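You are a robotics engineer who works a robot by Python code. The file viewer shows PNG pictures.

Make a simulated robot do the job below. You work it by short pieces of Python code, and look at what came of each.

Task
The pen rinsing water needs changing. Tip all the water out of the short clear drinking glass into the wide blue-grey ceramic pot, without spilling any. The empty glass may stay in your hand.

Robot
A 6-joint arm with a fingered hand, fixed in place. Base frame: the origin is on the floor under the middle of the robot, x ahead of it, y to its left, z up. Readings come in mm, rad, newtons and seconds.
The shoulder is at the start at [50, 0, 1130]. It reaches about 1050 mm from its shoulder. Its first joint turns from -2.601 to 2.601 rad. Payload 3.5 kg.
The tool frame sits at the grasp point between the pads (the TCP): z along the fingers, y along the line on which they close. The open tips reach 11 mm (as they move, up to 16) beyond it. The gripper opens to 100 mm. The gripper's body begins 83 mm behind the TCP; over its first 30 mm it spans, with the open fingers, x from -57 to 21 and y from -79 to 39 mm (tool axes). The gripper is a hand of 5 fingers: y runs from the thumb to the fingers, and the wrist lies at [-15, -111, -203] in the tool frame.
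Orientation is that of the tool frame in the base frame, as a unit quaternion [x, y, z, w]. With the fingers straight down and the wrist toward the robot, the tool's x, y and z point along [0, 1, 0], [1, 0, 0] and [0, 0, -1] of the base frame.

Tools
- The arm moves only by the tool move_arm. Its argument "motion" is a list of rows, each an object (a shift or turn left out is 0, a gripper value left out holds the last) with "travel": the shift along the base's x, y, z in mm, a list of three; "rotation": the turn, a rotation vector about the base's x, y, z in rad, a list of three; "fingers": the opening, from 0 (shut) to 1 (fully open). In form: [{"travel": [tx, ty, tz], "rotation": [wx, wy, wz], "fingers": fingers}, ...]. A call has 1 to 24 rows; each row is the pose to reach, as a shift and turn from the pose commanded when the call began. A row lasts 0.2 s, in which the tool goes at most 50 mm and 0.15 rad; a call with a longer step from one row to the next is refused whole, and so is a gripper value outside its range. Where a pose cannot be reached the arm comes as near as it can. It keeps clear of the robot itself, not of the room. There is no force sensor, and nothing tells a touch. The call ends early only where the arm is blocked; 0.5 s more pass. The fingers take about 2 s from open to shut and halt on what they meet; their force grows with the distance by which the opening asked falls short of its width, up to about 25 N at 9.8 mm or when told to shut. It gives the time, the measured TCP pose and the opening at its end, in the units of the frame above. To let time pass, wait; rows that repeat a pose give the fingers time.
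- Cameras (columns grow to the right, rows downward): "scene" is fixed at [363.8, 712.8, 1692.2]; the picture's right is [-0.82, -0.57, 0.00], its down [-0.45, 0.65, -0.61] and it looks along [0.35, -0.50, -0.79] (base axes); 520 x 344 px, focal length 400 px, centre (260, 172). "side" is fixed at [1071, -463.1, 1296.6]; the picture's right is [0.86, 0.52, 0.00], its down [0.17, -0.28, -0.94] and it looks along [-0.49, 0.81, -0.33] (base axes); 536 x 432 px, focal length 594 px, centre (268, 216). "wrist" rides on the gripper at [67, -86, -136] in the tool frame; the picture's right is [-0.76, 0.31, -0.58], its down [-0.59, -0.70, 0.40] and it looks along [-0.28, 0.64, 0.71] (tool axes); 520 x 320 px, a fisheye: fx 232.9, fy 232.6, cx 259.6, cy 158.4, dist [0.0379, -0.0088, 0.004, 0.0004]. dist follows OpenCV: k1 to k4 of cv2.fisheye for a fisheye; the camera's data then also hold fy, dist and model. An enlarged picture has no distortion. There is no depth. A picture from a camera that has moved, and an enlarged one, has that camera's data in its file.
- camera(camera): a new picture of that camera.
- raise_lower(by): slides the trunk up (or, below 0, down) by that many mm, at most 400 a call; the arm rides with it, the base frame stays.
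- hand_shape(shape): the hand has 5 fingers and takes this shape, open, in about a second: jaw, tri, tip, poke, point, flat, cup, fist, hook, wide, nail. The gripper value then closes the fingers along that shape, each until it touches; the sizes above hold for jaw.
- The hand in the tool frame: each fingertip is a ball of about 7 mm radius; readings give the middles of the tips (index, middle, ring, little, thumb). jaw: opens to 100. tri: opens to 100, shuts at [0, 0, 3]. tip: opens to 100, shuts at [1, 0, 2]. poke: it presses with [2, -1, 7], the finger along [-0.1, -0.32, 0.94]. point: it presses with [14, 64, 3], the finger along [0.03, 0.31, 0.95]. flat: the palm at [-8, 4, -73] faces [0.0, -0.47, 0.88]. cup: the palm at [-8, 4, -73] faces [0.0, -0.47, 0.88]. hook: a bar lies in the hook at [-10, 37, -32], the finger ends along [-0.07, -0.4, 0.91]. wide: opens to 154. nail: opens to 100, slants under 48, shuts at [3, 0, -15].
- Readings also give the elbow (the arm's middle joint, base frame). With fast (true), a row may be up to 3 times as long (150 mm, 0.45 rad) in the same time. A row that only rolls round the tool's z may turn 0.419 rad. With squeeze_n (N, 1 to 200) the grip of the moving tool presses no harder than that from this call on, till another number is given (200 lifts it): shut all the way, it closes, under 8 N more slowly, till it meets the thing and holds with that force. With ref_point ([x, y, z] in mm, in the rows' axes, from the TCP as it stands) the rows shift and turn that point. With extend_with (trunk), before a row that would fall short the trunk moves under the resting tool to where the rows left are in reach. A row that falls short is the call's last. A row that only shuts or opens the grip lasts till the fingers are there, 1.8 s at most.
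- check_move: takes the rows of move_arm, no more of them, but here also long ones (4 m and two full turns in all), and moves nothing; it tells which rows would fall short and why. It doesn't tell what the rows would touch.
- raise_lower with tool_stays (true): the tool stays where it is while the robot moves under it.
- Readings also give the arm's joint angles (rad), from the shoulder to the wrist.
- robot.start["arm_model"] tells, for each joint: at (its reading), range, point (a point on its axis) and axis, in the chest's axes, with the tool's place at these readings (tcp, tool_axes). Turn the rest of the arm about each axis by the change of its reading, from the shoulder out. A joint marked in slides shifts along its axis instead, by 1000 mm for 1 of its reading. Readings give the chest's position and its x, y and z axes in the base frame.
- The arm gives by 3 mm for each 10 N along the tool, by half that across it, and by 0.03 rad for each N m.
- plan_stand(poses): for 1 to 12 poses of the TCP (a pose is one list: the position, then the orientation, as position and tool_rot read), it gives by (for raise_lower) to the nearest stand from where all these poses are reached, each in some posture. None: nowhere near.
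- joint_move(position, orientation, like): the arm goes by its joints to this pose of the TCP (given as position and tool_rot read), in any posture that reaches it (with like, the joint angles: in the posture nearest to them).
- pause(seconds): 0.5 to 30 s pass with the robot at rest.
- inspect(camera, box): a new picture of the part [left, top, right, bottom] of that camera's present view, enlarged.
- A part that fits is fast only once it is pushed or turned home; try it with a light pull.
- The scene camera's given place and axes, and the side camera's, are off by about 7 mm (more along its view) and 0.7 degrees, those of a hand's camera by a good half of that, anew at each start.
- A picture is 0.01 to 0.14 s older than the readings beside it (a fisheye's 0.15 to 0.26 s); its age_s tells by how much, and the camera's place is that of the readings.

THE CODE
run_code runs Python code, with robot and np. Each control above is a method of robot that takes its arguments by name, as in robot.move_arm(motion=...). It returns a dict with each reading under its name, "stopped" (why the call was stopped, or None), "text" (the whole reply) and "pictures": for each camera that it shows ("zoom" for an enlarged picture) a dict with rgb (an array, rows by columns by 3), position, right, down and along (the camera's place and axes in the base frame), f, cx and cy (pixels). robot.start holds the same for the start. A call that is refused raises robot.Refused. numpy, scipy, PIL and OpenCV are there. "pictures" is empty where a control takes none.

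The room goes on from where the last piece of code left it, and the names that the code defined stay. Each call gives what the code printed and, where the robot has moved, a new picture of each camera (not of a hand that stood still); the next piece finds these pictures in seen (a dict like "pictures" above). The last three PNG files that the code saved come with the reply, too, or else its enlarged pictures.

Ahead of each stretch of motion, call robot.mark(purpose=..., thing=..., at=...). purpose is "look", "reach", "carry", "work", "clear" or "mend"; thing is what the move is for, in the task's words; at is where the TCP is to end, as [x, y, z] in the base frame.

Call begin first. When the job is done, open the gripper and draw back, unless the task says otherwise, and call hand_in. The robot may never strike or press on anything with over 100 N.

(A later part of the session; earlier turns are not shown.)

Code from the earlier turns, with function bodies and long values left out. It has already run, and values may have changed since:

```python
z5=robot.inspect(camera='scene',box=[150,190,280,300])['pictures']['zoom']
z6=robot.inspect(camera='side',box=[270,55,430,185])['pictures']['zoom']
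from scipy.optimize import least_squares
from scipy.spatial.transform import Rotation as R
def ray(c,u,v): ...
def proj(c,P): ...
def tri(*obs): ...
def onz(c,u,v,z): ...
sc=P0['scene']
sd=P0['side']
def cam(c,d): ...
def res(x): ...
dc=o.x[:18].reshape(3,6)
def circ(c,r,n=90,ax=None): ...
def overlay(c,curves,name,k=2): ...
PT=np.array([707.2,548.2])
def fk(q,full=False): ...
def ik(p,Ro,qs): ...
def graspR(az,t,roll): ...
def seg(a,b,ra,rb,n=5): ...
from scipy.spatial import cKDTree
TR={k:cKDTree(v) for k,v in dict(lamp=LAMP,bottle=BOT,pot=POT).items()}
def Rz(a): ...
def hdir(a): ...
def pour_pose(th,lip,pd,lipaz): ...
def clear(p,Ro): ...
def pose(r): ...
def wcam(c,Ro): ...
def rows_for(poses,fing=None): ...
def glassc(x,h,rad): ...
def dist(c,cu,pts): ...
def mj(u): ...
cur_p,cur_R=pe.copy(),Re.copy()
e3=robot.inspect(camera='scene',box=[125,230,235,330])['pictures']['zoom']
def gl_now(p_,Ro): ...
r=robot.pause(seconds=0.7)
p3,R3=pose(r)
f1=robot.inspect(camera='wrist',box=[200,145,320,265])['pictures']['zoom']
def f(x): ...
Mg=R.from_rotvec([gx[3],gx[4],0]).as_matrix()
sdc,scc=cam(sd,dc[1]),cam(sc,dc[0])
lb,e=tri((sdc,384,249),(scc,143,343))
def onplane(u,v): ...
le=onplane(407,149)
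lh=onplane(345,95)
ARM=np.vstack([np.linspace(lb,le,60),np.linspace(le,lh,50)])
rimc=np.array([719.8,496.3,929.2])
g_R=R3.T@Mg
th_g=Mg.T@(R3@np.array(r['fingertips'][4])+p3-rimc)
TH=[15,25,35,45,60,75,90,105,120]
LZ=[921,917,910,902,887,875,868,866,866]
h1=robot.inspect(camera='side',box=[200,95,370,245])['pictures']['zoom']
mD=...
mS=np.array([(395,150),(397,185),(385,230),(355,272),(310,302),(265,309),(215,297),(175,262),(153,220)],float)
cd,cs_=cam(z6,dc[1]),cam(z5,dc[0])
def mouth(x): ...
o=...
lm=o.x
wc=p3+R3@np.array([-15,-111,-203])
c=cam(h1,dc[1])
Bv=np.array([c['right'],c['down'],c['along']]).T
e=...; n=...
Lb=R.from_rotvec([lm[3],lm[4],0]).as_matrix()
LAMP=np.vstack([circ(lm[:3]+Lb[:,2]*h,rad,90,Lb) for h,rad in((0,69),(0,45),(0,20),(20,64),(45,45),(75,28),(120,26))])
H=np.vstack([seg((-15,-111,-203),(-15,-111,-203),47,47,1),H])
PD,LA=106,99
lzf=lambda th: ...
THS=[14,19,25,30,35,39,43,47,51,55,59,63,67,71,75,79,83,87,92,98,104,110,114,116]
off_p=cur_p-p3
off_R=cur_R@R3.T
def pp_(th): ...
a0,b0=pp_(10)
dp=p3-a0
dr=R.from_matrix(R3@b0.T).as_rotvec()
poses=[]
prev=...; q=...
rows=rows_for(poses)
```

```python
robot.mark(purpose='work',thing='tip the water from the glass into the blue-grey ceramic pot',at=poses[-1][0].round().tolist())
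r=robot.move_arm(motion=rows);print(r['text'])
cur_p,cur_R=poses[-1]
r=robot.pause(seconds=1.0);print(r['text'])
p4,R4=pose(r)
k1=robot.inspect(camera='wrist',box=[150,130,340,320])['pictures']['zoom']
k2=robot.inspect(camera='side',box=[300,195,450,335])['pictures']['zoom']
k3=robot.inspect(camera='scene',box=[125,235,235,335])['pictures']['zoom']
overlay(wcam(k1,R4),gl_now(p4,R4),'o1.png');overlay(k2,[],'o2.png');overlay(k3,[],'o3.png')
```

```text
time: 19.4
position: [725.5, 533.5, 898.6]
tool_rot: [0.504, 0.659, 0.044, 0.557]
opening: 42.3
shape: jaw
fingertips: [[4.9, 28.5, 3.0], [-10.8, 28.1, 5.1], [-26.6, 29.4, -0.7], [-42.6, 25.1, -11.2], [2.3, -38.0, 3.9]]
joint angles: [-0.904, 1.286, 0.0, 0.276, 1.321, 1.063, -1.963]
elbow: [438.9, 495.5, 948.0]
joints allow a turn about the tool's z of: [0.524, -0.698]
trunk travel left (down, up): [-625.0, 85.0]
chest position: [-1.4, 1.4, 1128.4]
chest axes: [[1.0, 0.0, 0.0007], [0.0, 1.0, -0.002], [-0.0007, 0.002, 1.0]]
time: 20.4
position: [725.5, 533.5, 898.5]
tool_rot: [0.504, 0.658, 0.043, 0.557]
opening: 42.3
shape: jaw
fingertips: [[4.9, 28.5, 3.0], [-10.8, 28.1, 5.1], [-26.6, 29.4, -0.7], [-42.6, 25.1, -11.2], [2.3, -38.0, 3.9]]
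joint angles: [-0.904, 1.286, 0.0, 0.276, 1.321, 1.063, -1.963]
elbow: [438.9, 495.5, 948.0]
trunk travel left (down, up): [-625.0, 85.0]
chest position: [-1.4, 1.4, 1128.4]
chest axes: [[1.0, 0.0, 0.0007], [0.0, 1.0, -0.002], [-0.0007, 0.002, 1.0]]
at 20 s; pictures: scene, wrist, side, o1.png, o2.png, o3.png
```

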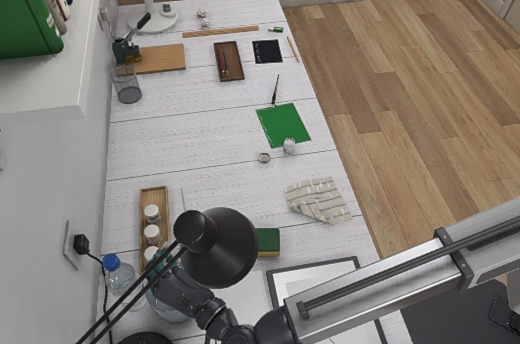

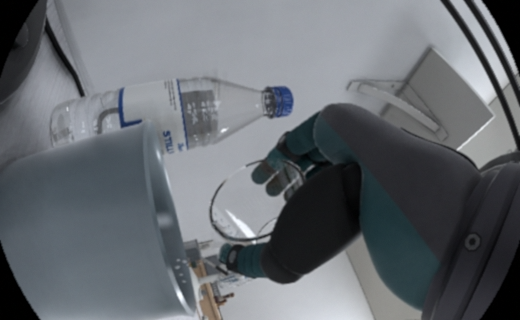

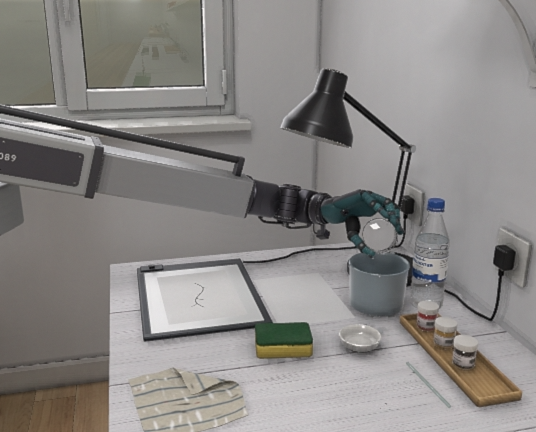

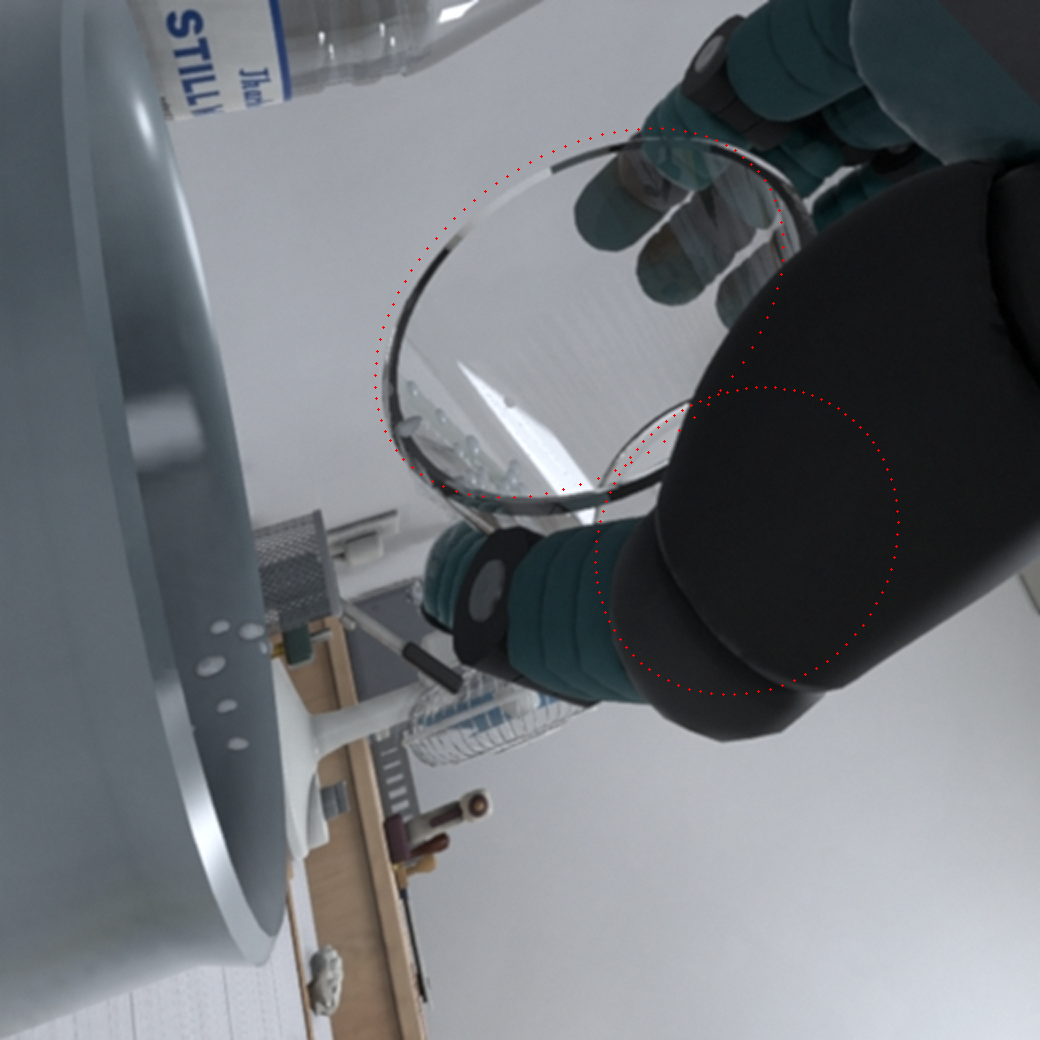

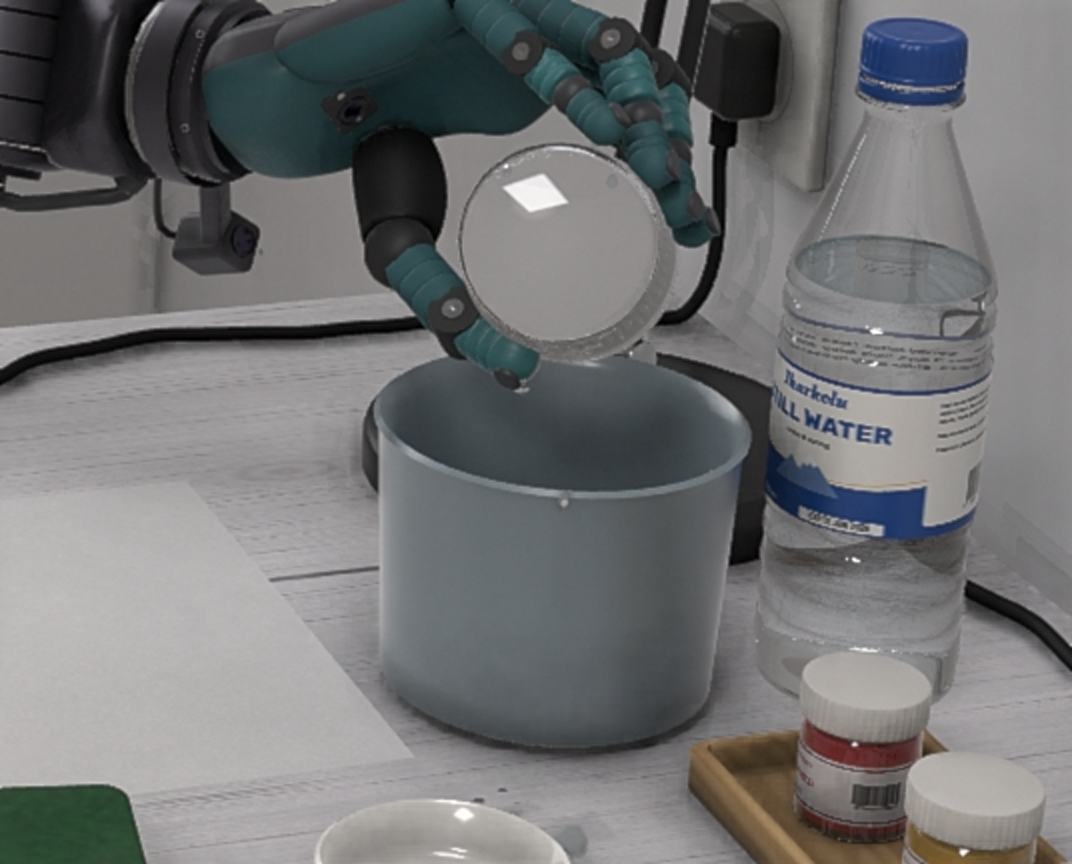

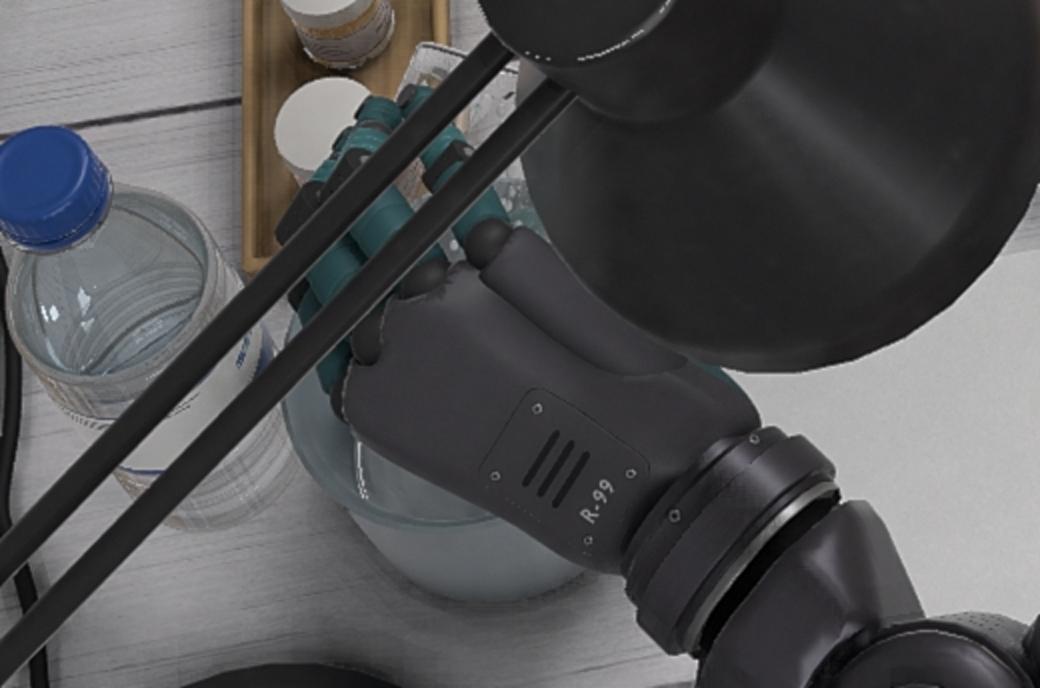

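```python
m1=robot.inspect(camera='side',box=[335,290,425,365])['pictures']['zoom']
m2=robot.inspect(camera='wrist',box=[195,185,275,275])['pictures']['zoom']
m3=robot.inspect(camera='side',box=[230,260,480,432])['pictures']['zoom']
overlay(m1,[],'o1.png');overlay(m2,[],'o2.png');overlay(m3,[],'o3.png')
print(onz(cam(k2,dc[1]),285,420,751))
```

```text
[751.6 456.4 751. ]
at 20 s; pictures: o1.png, o2.png, o3.png
```

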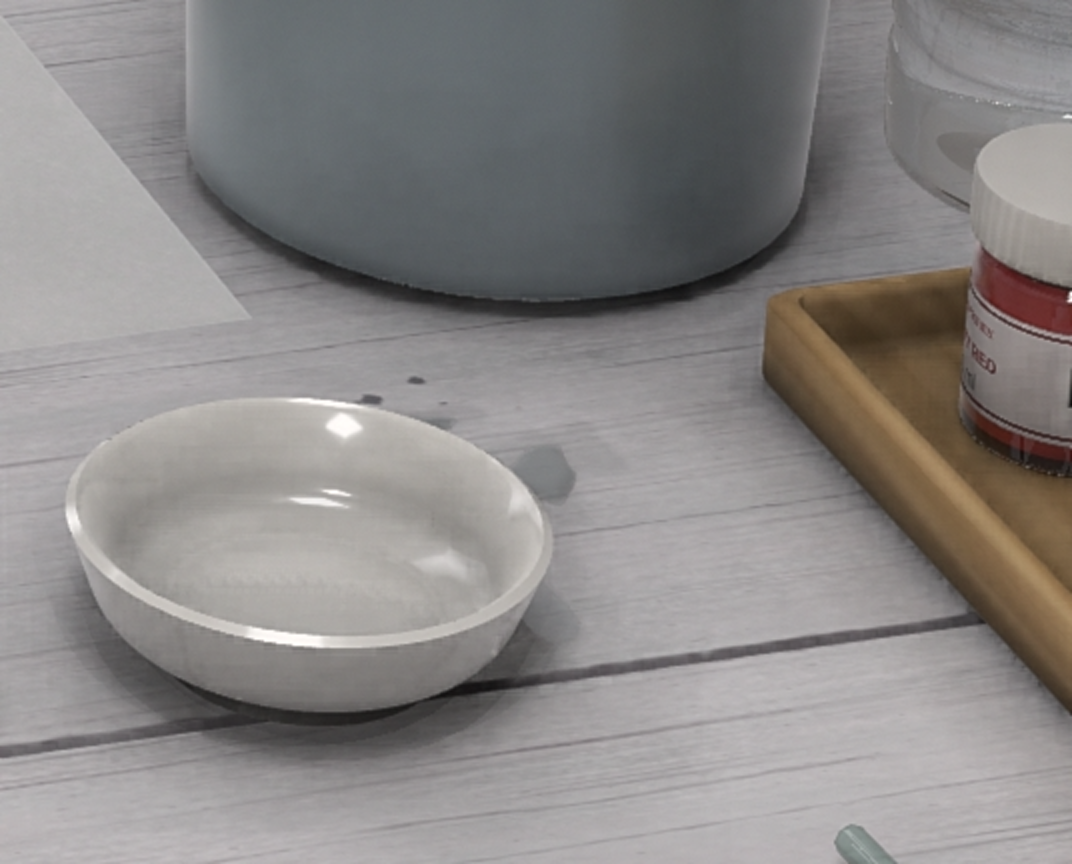

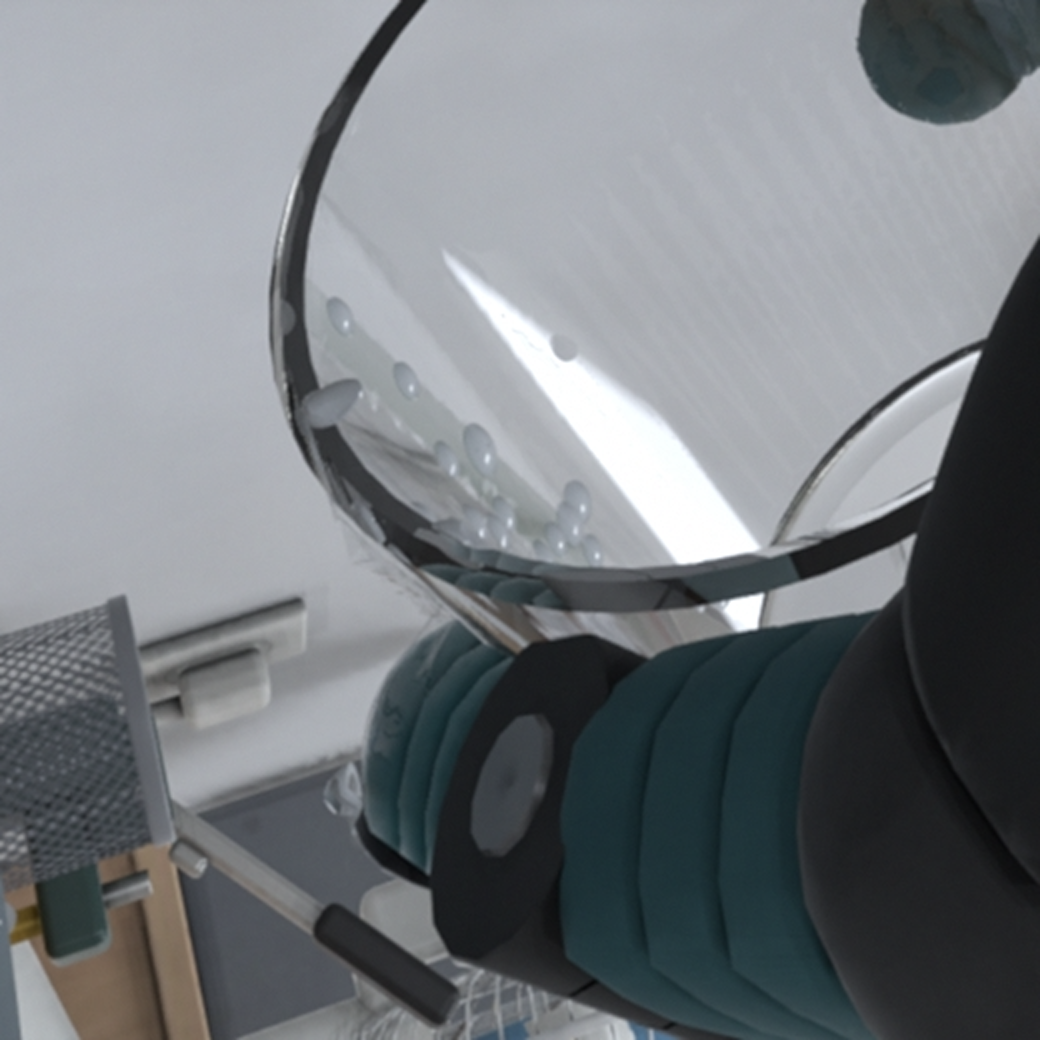

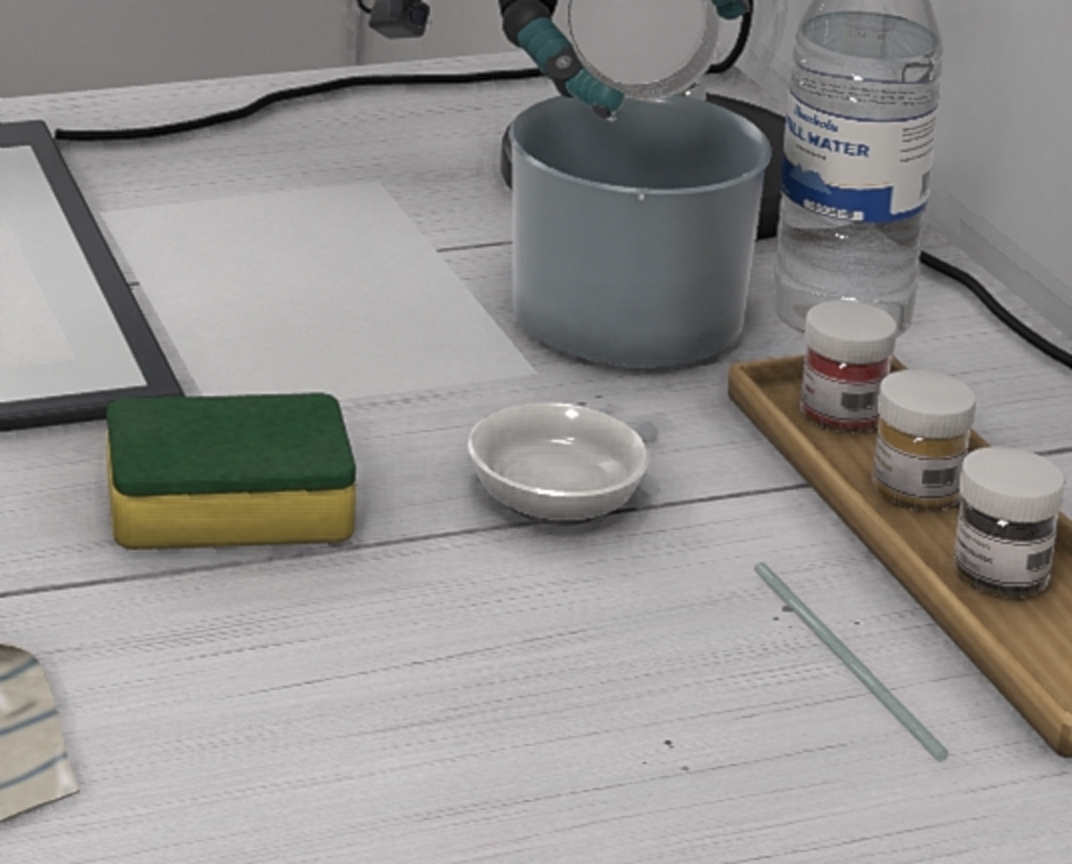

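```python
THS=[113,107,99,91,83,75,67,59,51,43,35,27,20,13,8,4,1,0]
poses=[];q=np.array(r['joint angles']);prev=(cur_p,cur_R)
for i,th in enumerate(THS):
    a=mj((i-4)/13.)
    p_,Ro=pp_(th)
    p_=p_+np.array([-15,-135,0])*a+[0,0,6*mj(i/5)];Ro=Rz(-18*mj((i-6)/11.))@Ro
    q=ik(p_,Ro,q)
    print(th,p_.round(),q.round(2),clear(p_,Ro),round(R.from_matrix((off_R@Ro)@prev[1].T).magnitude(),3))
    poses.append((p_+off_p,off_R@Ro));prev=poses[-1]
rows=rows_for(poses)
print(robot.check_move(motion=rows)['text'])
```

```text
113 [728. 531. 898.] [-0.9   1.29  0.    0.27  1.35  1.05 -1.93] {'lamp': (75, 134), 'bottle': (23, 34), 'pot': (28, 39), 'lamparm': (70, 106)} 0.052
107 [729. 527. 897.] [-0.89  1.3   0.    0.27  1.4   1.03 -1.87] {'lamp': (73, 140), 'bottle': (27, 35), 'pot': (25, 36), 'lamparm': (78, 113)} 0.105
99 [730. 523. 897.] [-0.88  1.32  0.    0.26  1.46  1.   -1.78] {'lamp': (71, 142), 'bottle': (32, 38), 'pot': (24, 34), 'lamparm': (90, 122)} 0.14
91 [731. 519. 898.] [-0.87  1.33  0.    0.25  1.53  0.97 -1.7 ] {'lamp': (69, 139), 'bottle': (37, 40), 'pot': (24, 32), 'lamparm': (98, 125)} 0.14
83 [732. 516. 899.] [-0.85  1.35  0.    0.24  1.59  0.93 -1.63] {'lamp': (59, 136), 'bottle': (43, 42), 'pot': (25, 31), 'lamparm': (102, 125)} 0.14
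75 [733. 512. 900.] [-0.84  1.36  0.    0.23  1.65  0.88 -1.55] {'lamp': (51, 134), 'bottle': (48, 45), 'pot': (26, 28), 'lamparm': (108, 126)} 0.14
67 [733. 506. 902.] [-0.81  1.37  0.    0.22  1.72  0.83 -1.47] {'lamp': (46, 132), 'bottle': (56, 50), 'pot': (29, 28), 'lamparm': (118, 130)} 0.14
59 [733. 497. 905.] [-0.79  1.38  0.    0.2   1.78  0.77 -1.4 ] {'lamp': (45, 132), 'bottle': (68, 58), 'pot': (31, 29), 'lamparm': (122, 138)} 0.14
51 [732. 484. 908.] [-0.76  1.38  0.    0.19  1.85  0.72 -1.33] {'lamp': (39, 133), 'bottle': (84, 71), 'pot': (35, 35), 'lamparm': (116, 150)} 0.14
43 [730. 467. 911.] [-0.73  1.39  0.    0.17  1.9   0.68 -1.25] {'lamp': (32, 137), 'bottle': (103, 87), 'pot': (41, 43), 'lamparm': (113, 166)} 0.142
35 [728. 449. 912.] [-0.71  1.38  0.    0.15  1.95  0.64 -1.15] {'lamp': (30, 144), 'bottle': (120, 105), 'pot': (50, 52), 'lamparm': (115, 184)} 0.145
27 [726. 430. 913.] [-0.68  1.38  0.    0.14  1.97  0.62 -1.03] {'lamp': (30, 153), 'bottle': (134, 123), 'pot': (61, 63), 'lamparm': (121, 203)} 0.148
20 [724. 413. 912.] [-0.66  1.37  0.    0.13  1.98  0.6  -0.9 ] {'lamp': (33, 159), 'bottle': (146, 141), 'pot': (72, 74), 'lamparm': (132, 220)} 0.133
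13 [721. 399. 912.] [-0.64  1.36  0.    0.11  1.97  0.58 -0.76] {'lamp': (38, 162), 'bottle': (157, 156), 'pot': (83, 82), 'lamparm': (146, 235)} 0.132
8 [720. 388. 911.] [-0.63  1.35  0.    0.11  1.95  0.57 -0.65] {'lamp': (43, 164), 'bottle': (165, 168), 'pot': (90, 87), 'lamparm': (158, 247)} 0.096
4 [718. 382. 909.] [-0.63  1.33  0.    0.1   1.93  0.55 -0.55] {'lamp': (51, 167), 'bottle': (170, 174), 'pot': (94, 89), 'lamparm': (169, 252)} 0.075
1 [718. 380. 908.] [-0.62  1.33  0.    0.1   1.91  0.54 -0.48] {'lamp': (57, 169), 'bottle': (172, 177), 'pot': (96, 89), 'lamparm': (176, 252)} 0.054
0 [718. 379. 907.] [-0.62  1.32  0.    0.1   1.9   0.53 -0.46] {'lamp': (58, 169), 'bottle': (172, 177), 'pot': (96, 88), 'lamparm': (178, 251)} 0.018
every row is in reach
fingertips at the last pose, as now bent (base frame): [[739.0, 364.0, 911.0], [735.0, 360.0, 896.0], [727.0, 351.0, 884.0], [712.0, 342.0, 875.0], [692.0, 411.0, 908.0]]
at 20 s; pictures: scene, wrist, side
```

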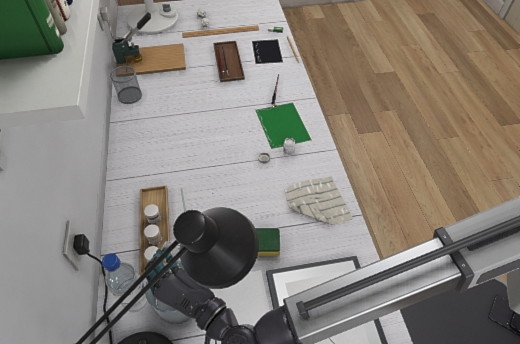

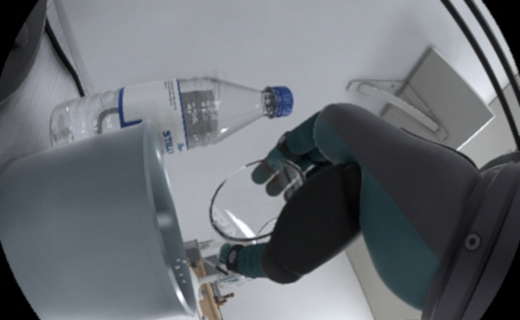

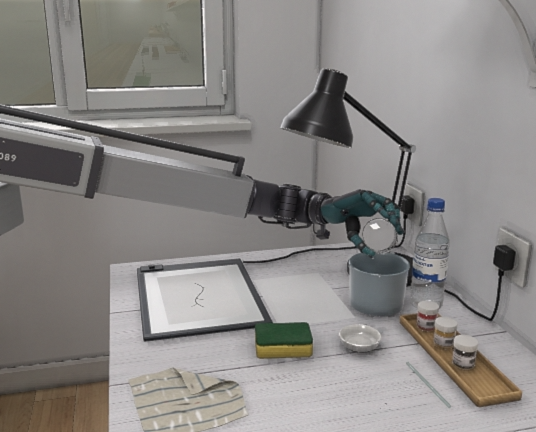

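```python
robot.mark(purpose='clear',thing='empty drinking glass, away from the pot',at=poses[-1][0].round().tolist())
r=robot.move_arm(motion=rows);print(r['text'])
cur_p,cur_R=poses[-1]
n1=robot.inspect(camera='wrist',box=[150,140,330,320])['pictures']['zoom']
n2=robot.inspect(camera='side',box=[290,215,460,365])['pictures']['zoom']
n3=robot.inspect(camera='scene',box=[125,235,235,335])['pictures']['zoom']
overlay(n1,[],'o1.png');overlay(n2,[],'o2.png');overlay(n3,[],'o3.png')
```

```text
time: 24.5
position: [715.4, 380.6, 907.4]
tool_rot: [0.79, 0.325, 0.48, -0.197]
opening: 42.3
shape: jaw
fingertips: [[4.9, 28.5, 3.0], [-12.9, 27.5, 4.5], [-26.6, 29.4, -0.7], [-42.6, 25.1, -11.2], [2.3, -38.0, 3.9]]
joint angles: [-0.623, 1.323, 0.0, 0.098, 1.894, 0.536, -0.456]
elbow: [427.6, 270.1, 1014.4]
joints allow a turn about the tool's z of: [0.873, -4.363]
trunk travel left (down, up): [-625.0, 85.0]
chest position: [-1.4, 0.8, 1128.4]
chest axes: [[1.0, 0.0, 0.0007], [0.0, 1.0, -0.0014], [-0.0007, 0.0014, 1.0]]
at 24 s; pictures: scene, wrist, side, o1.png, o2.png, o3.png
```

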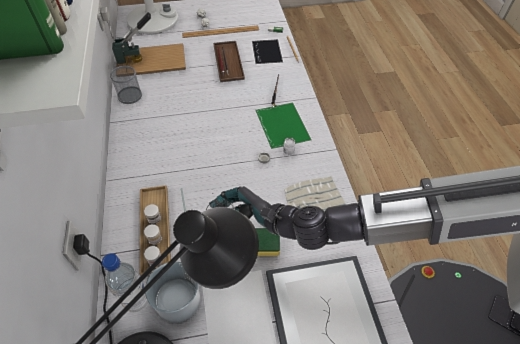

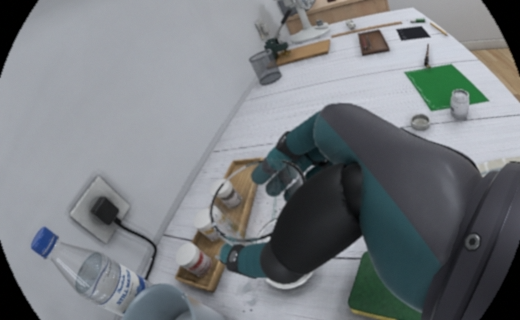

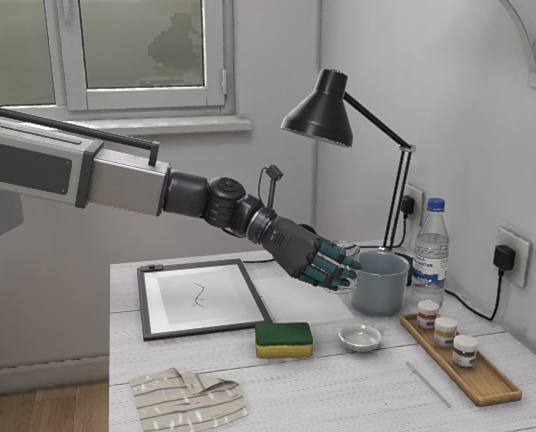

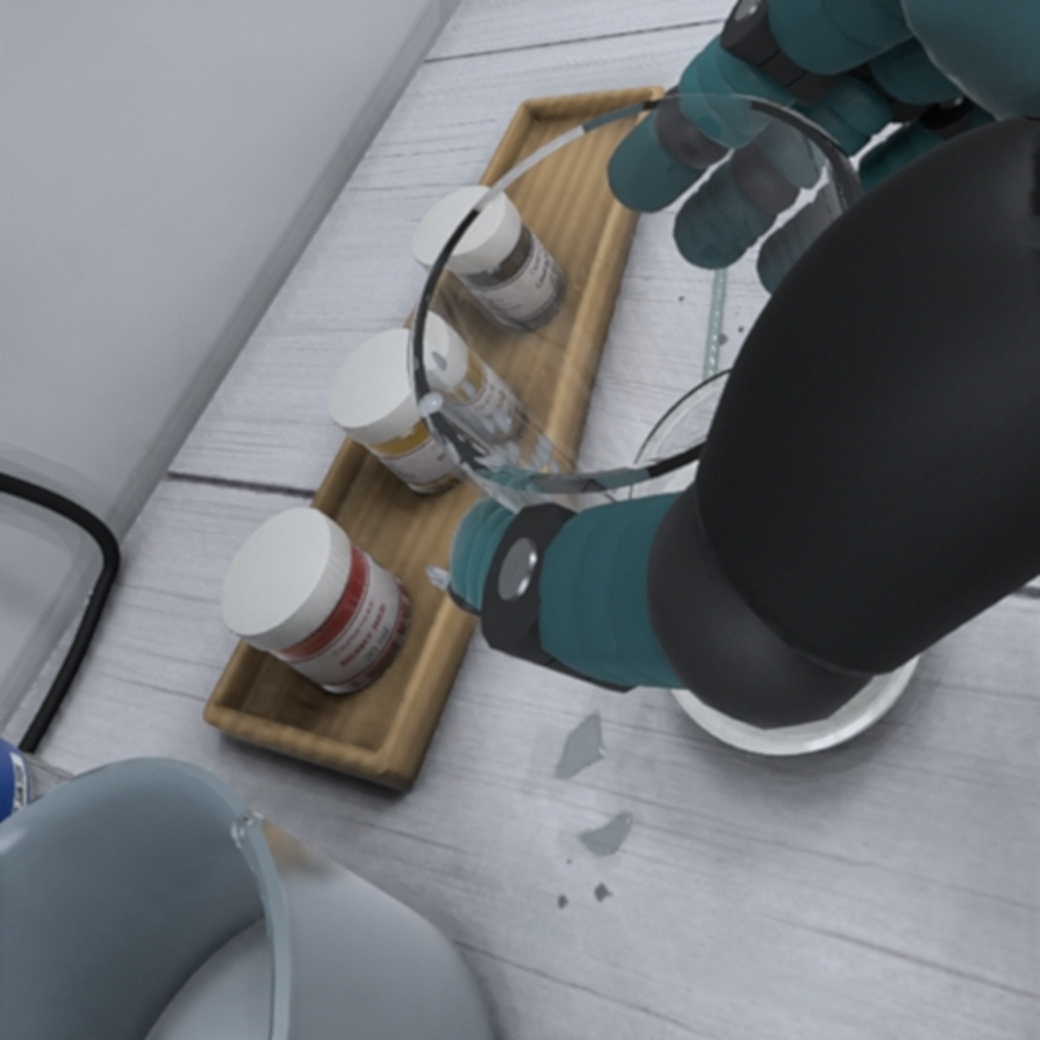

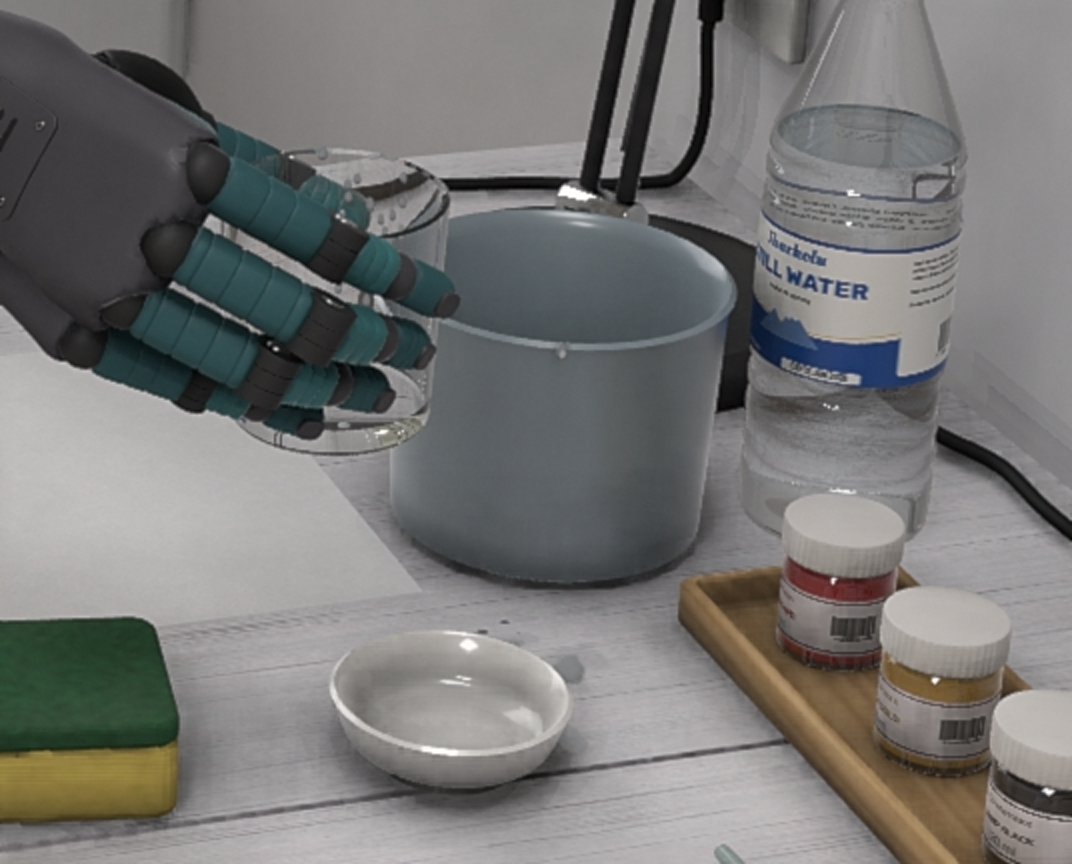

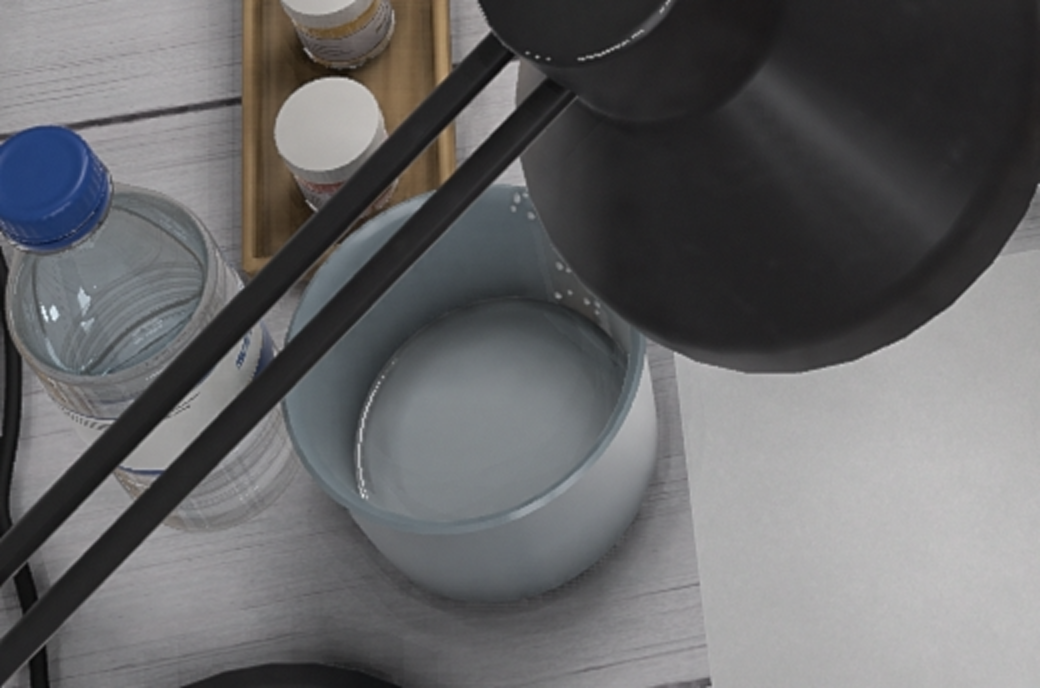

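Request:
hand_in()

```text
Handed in.
```

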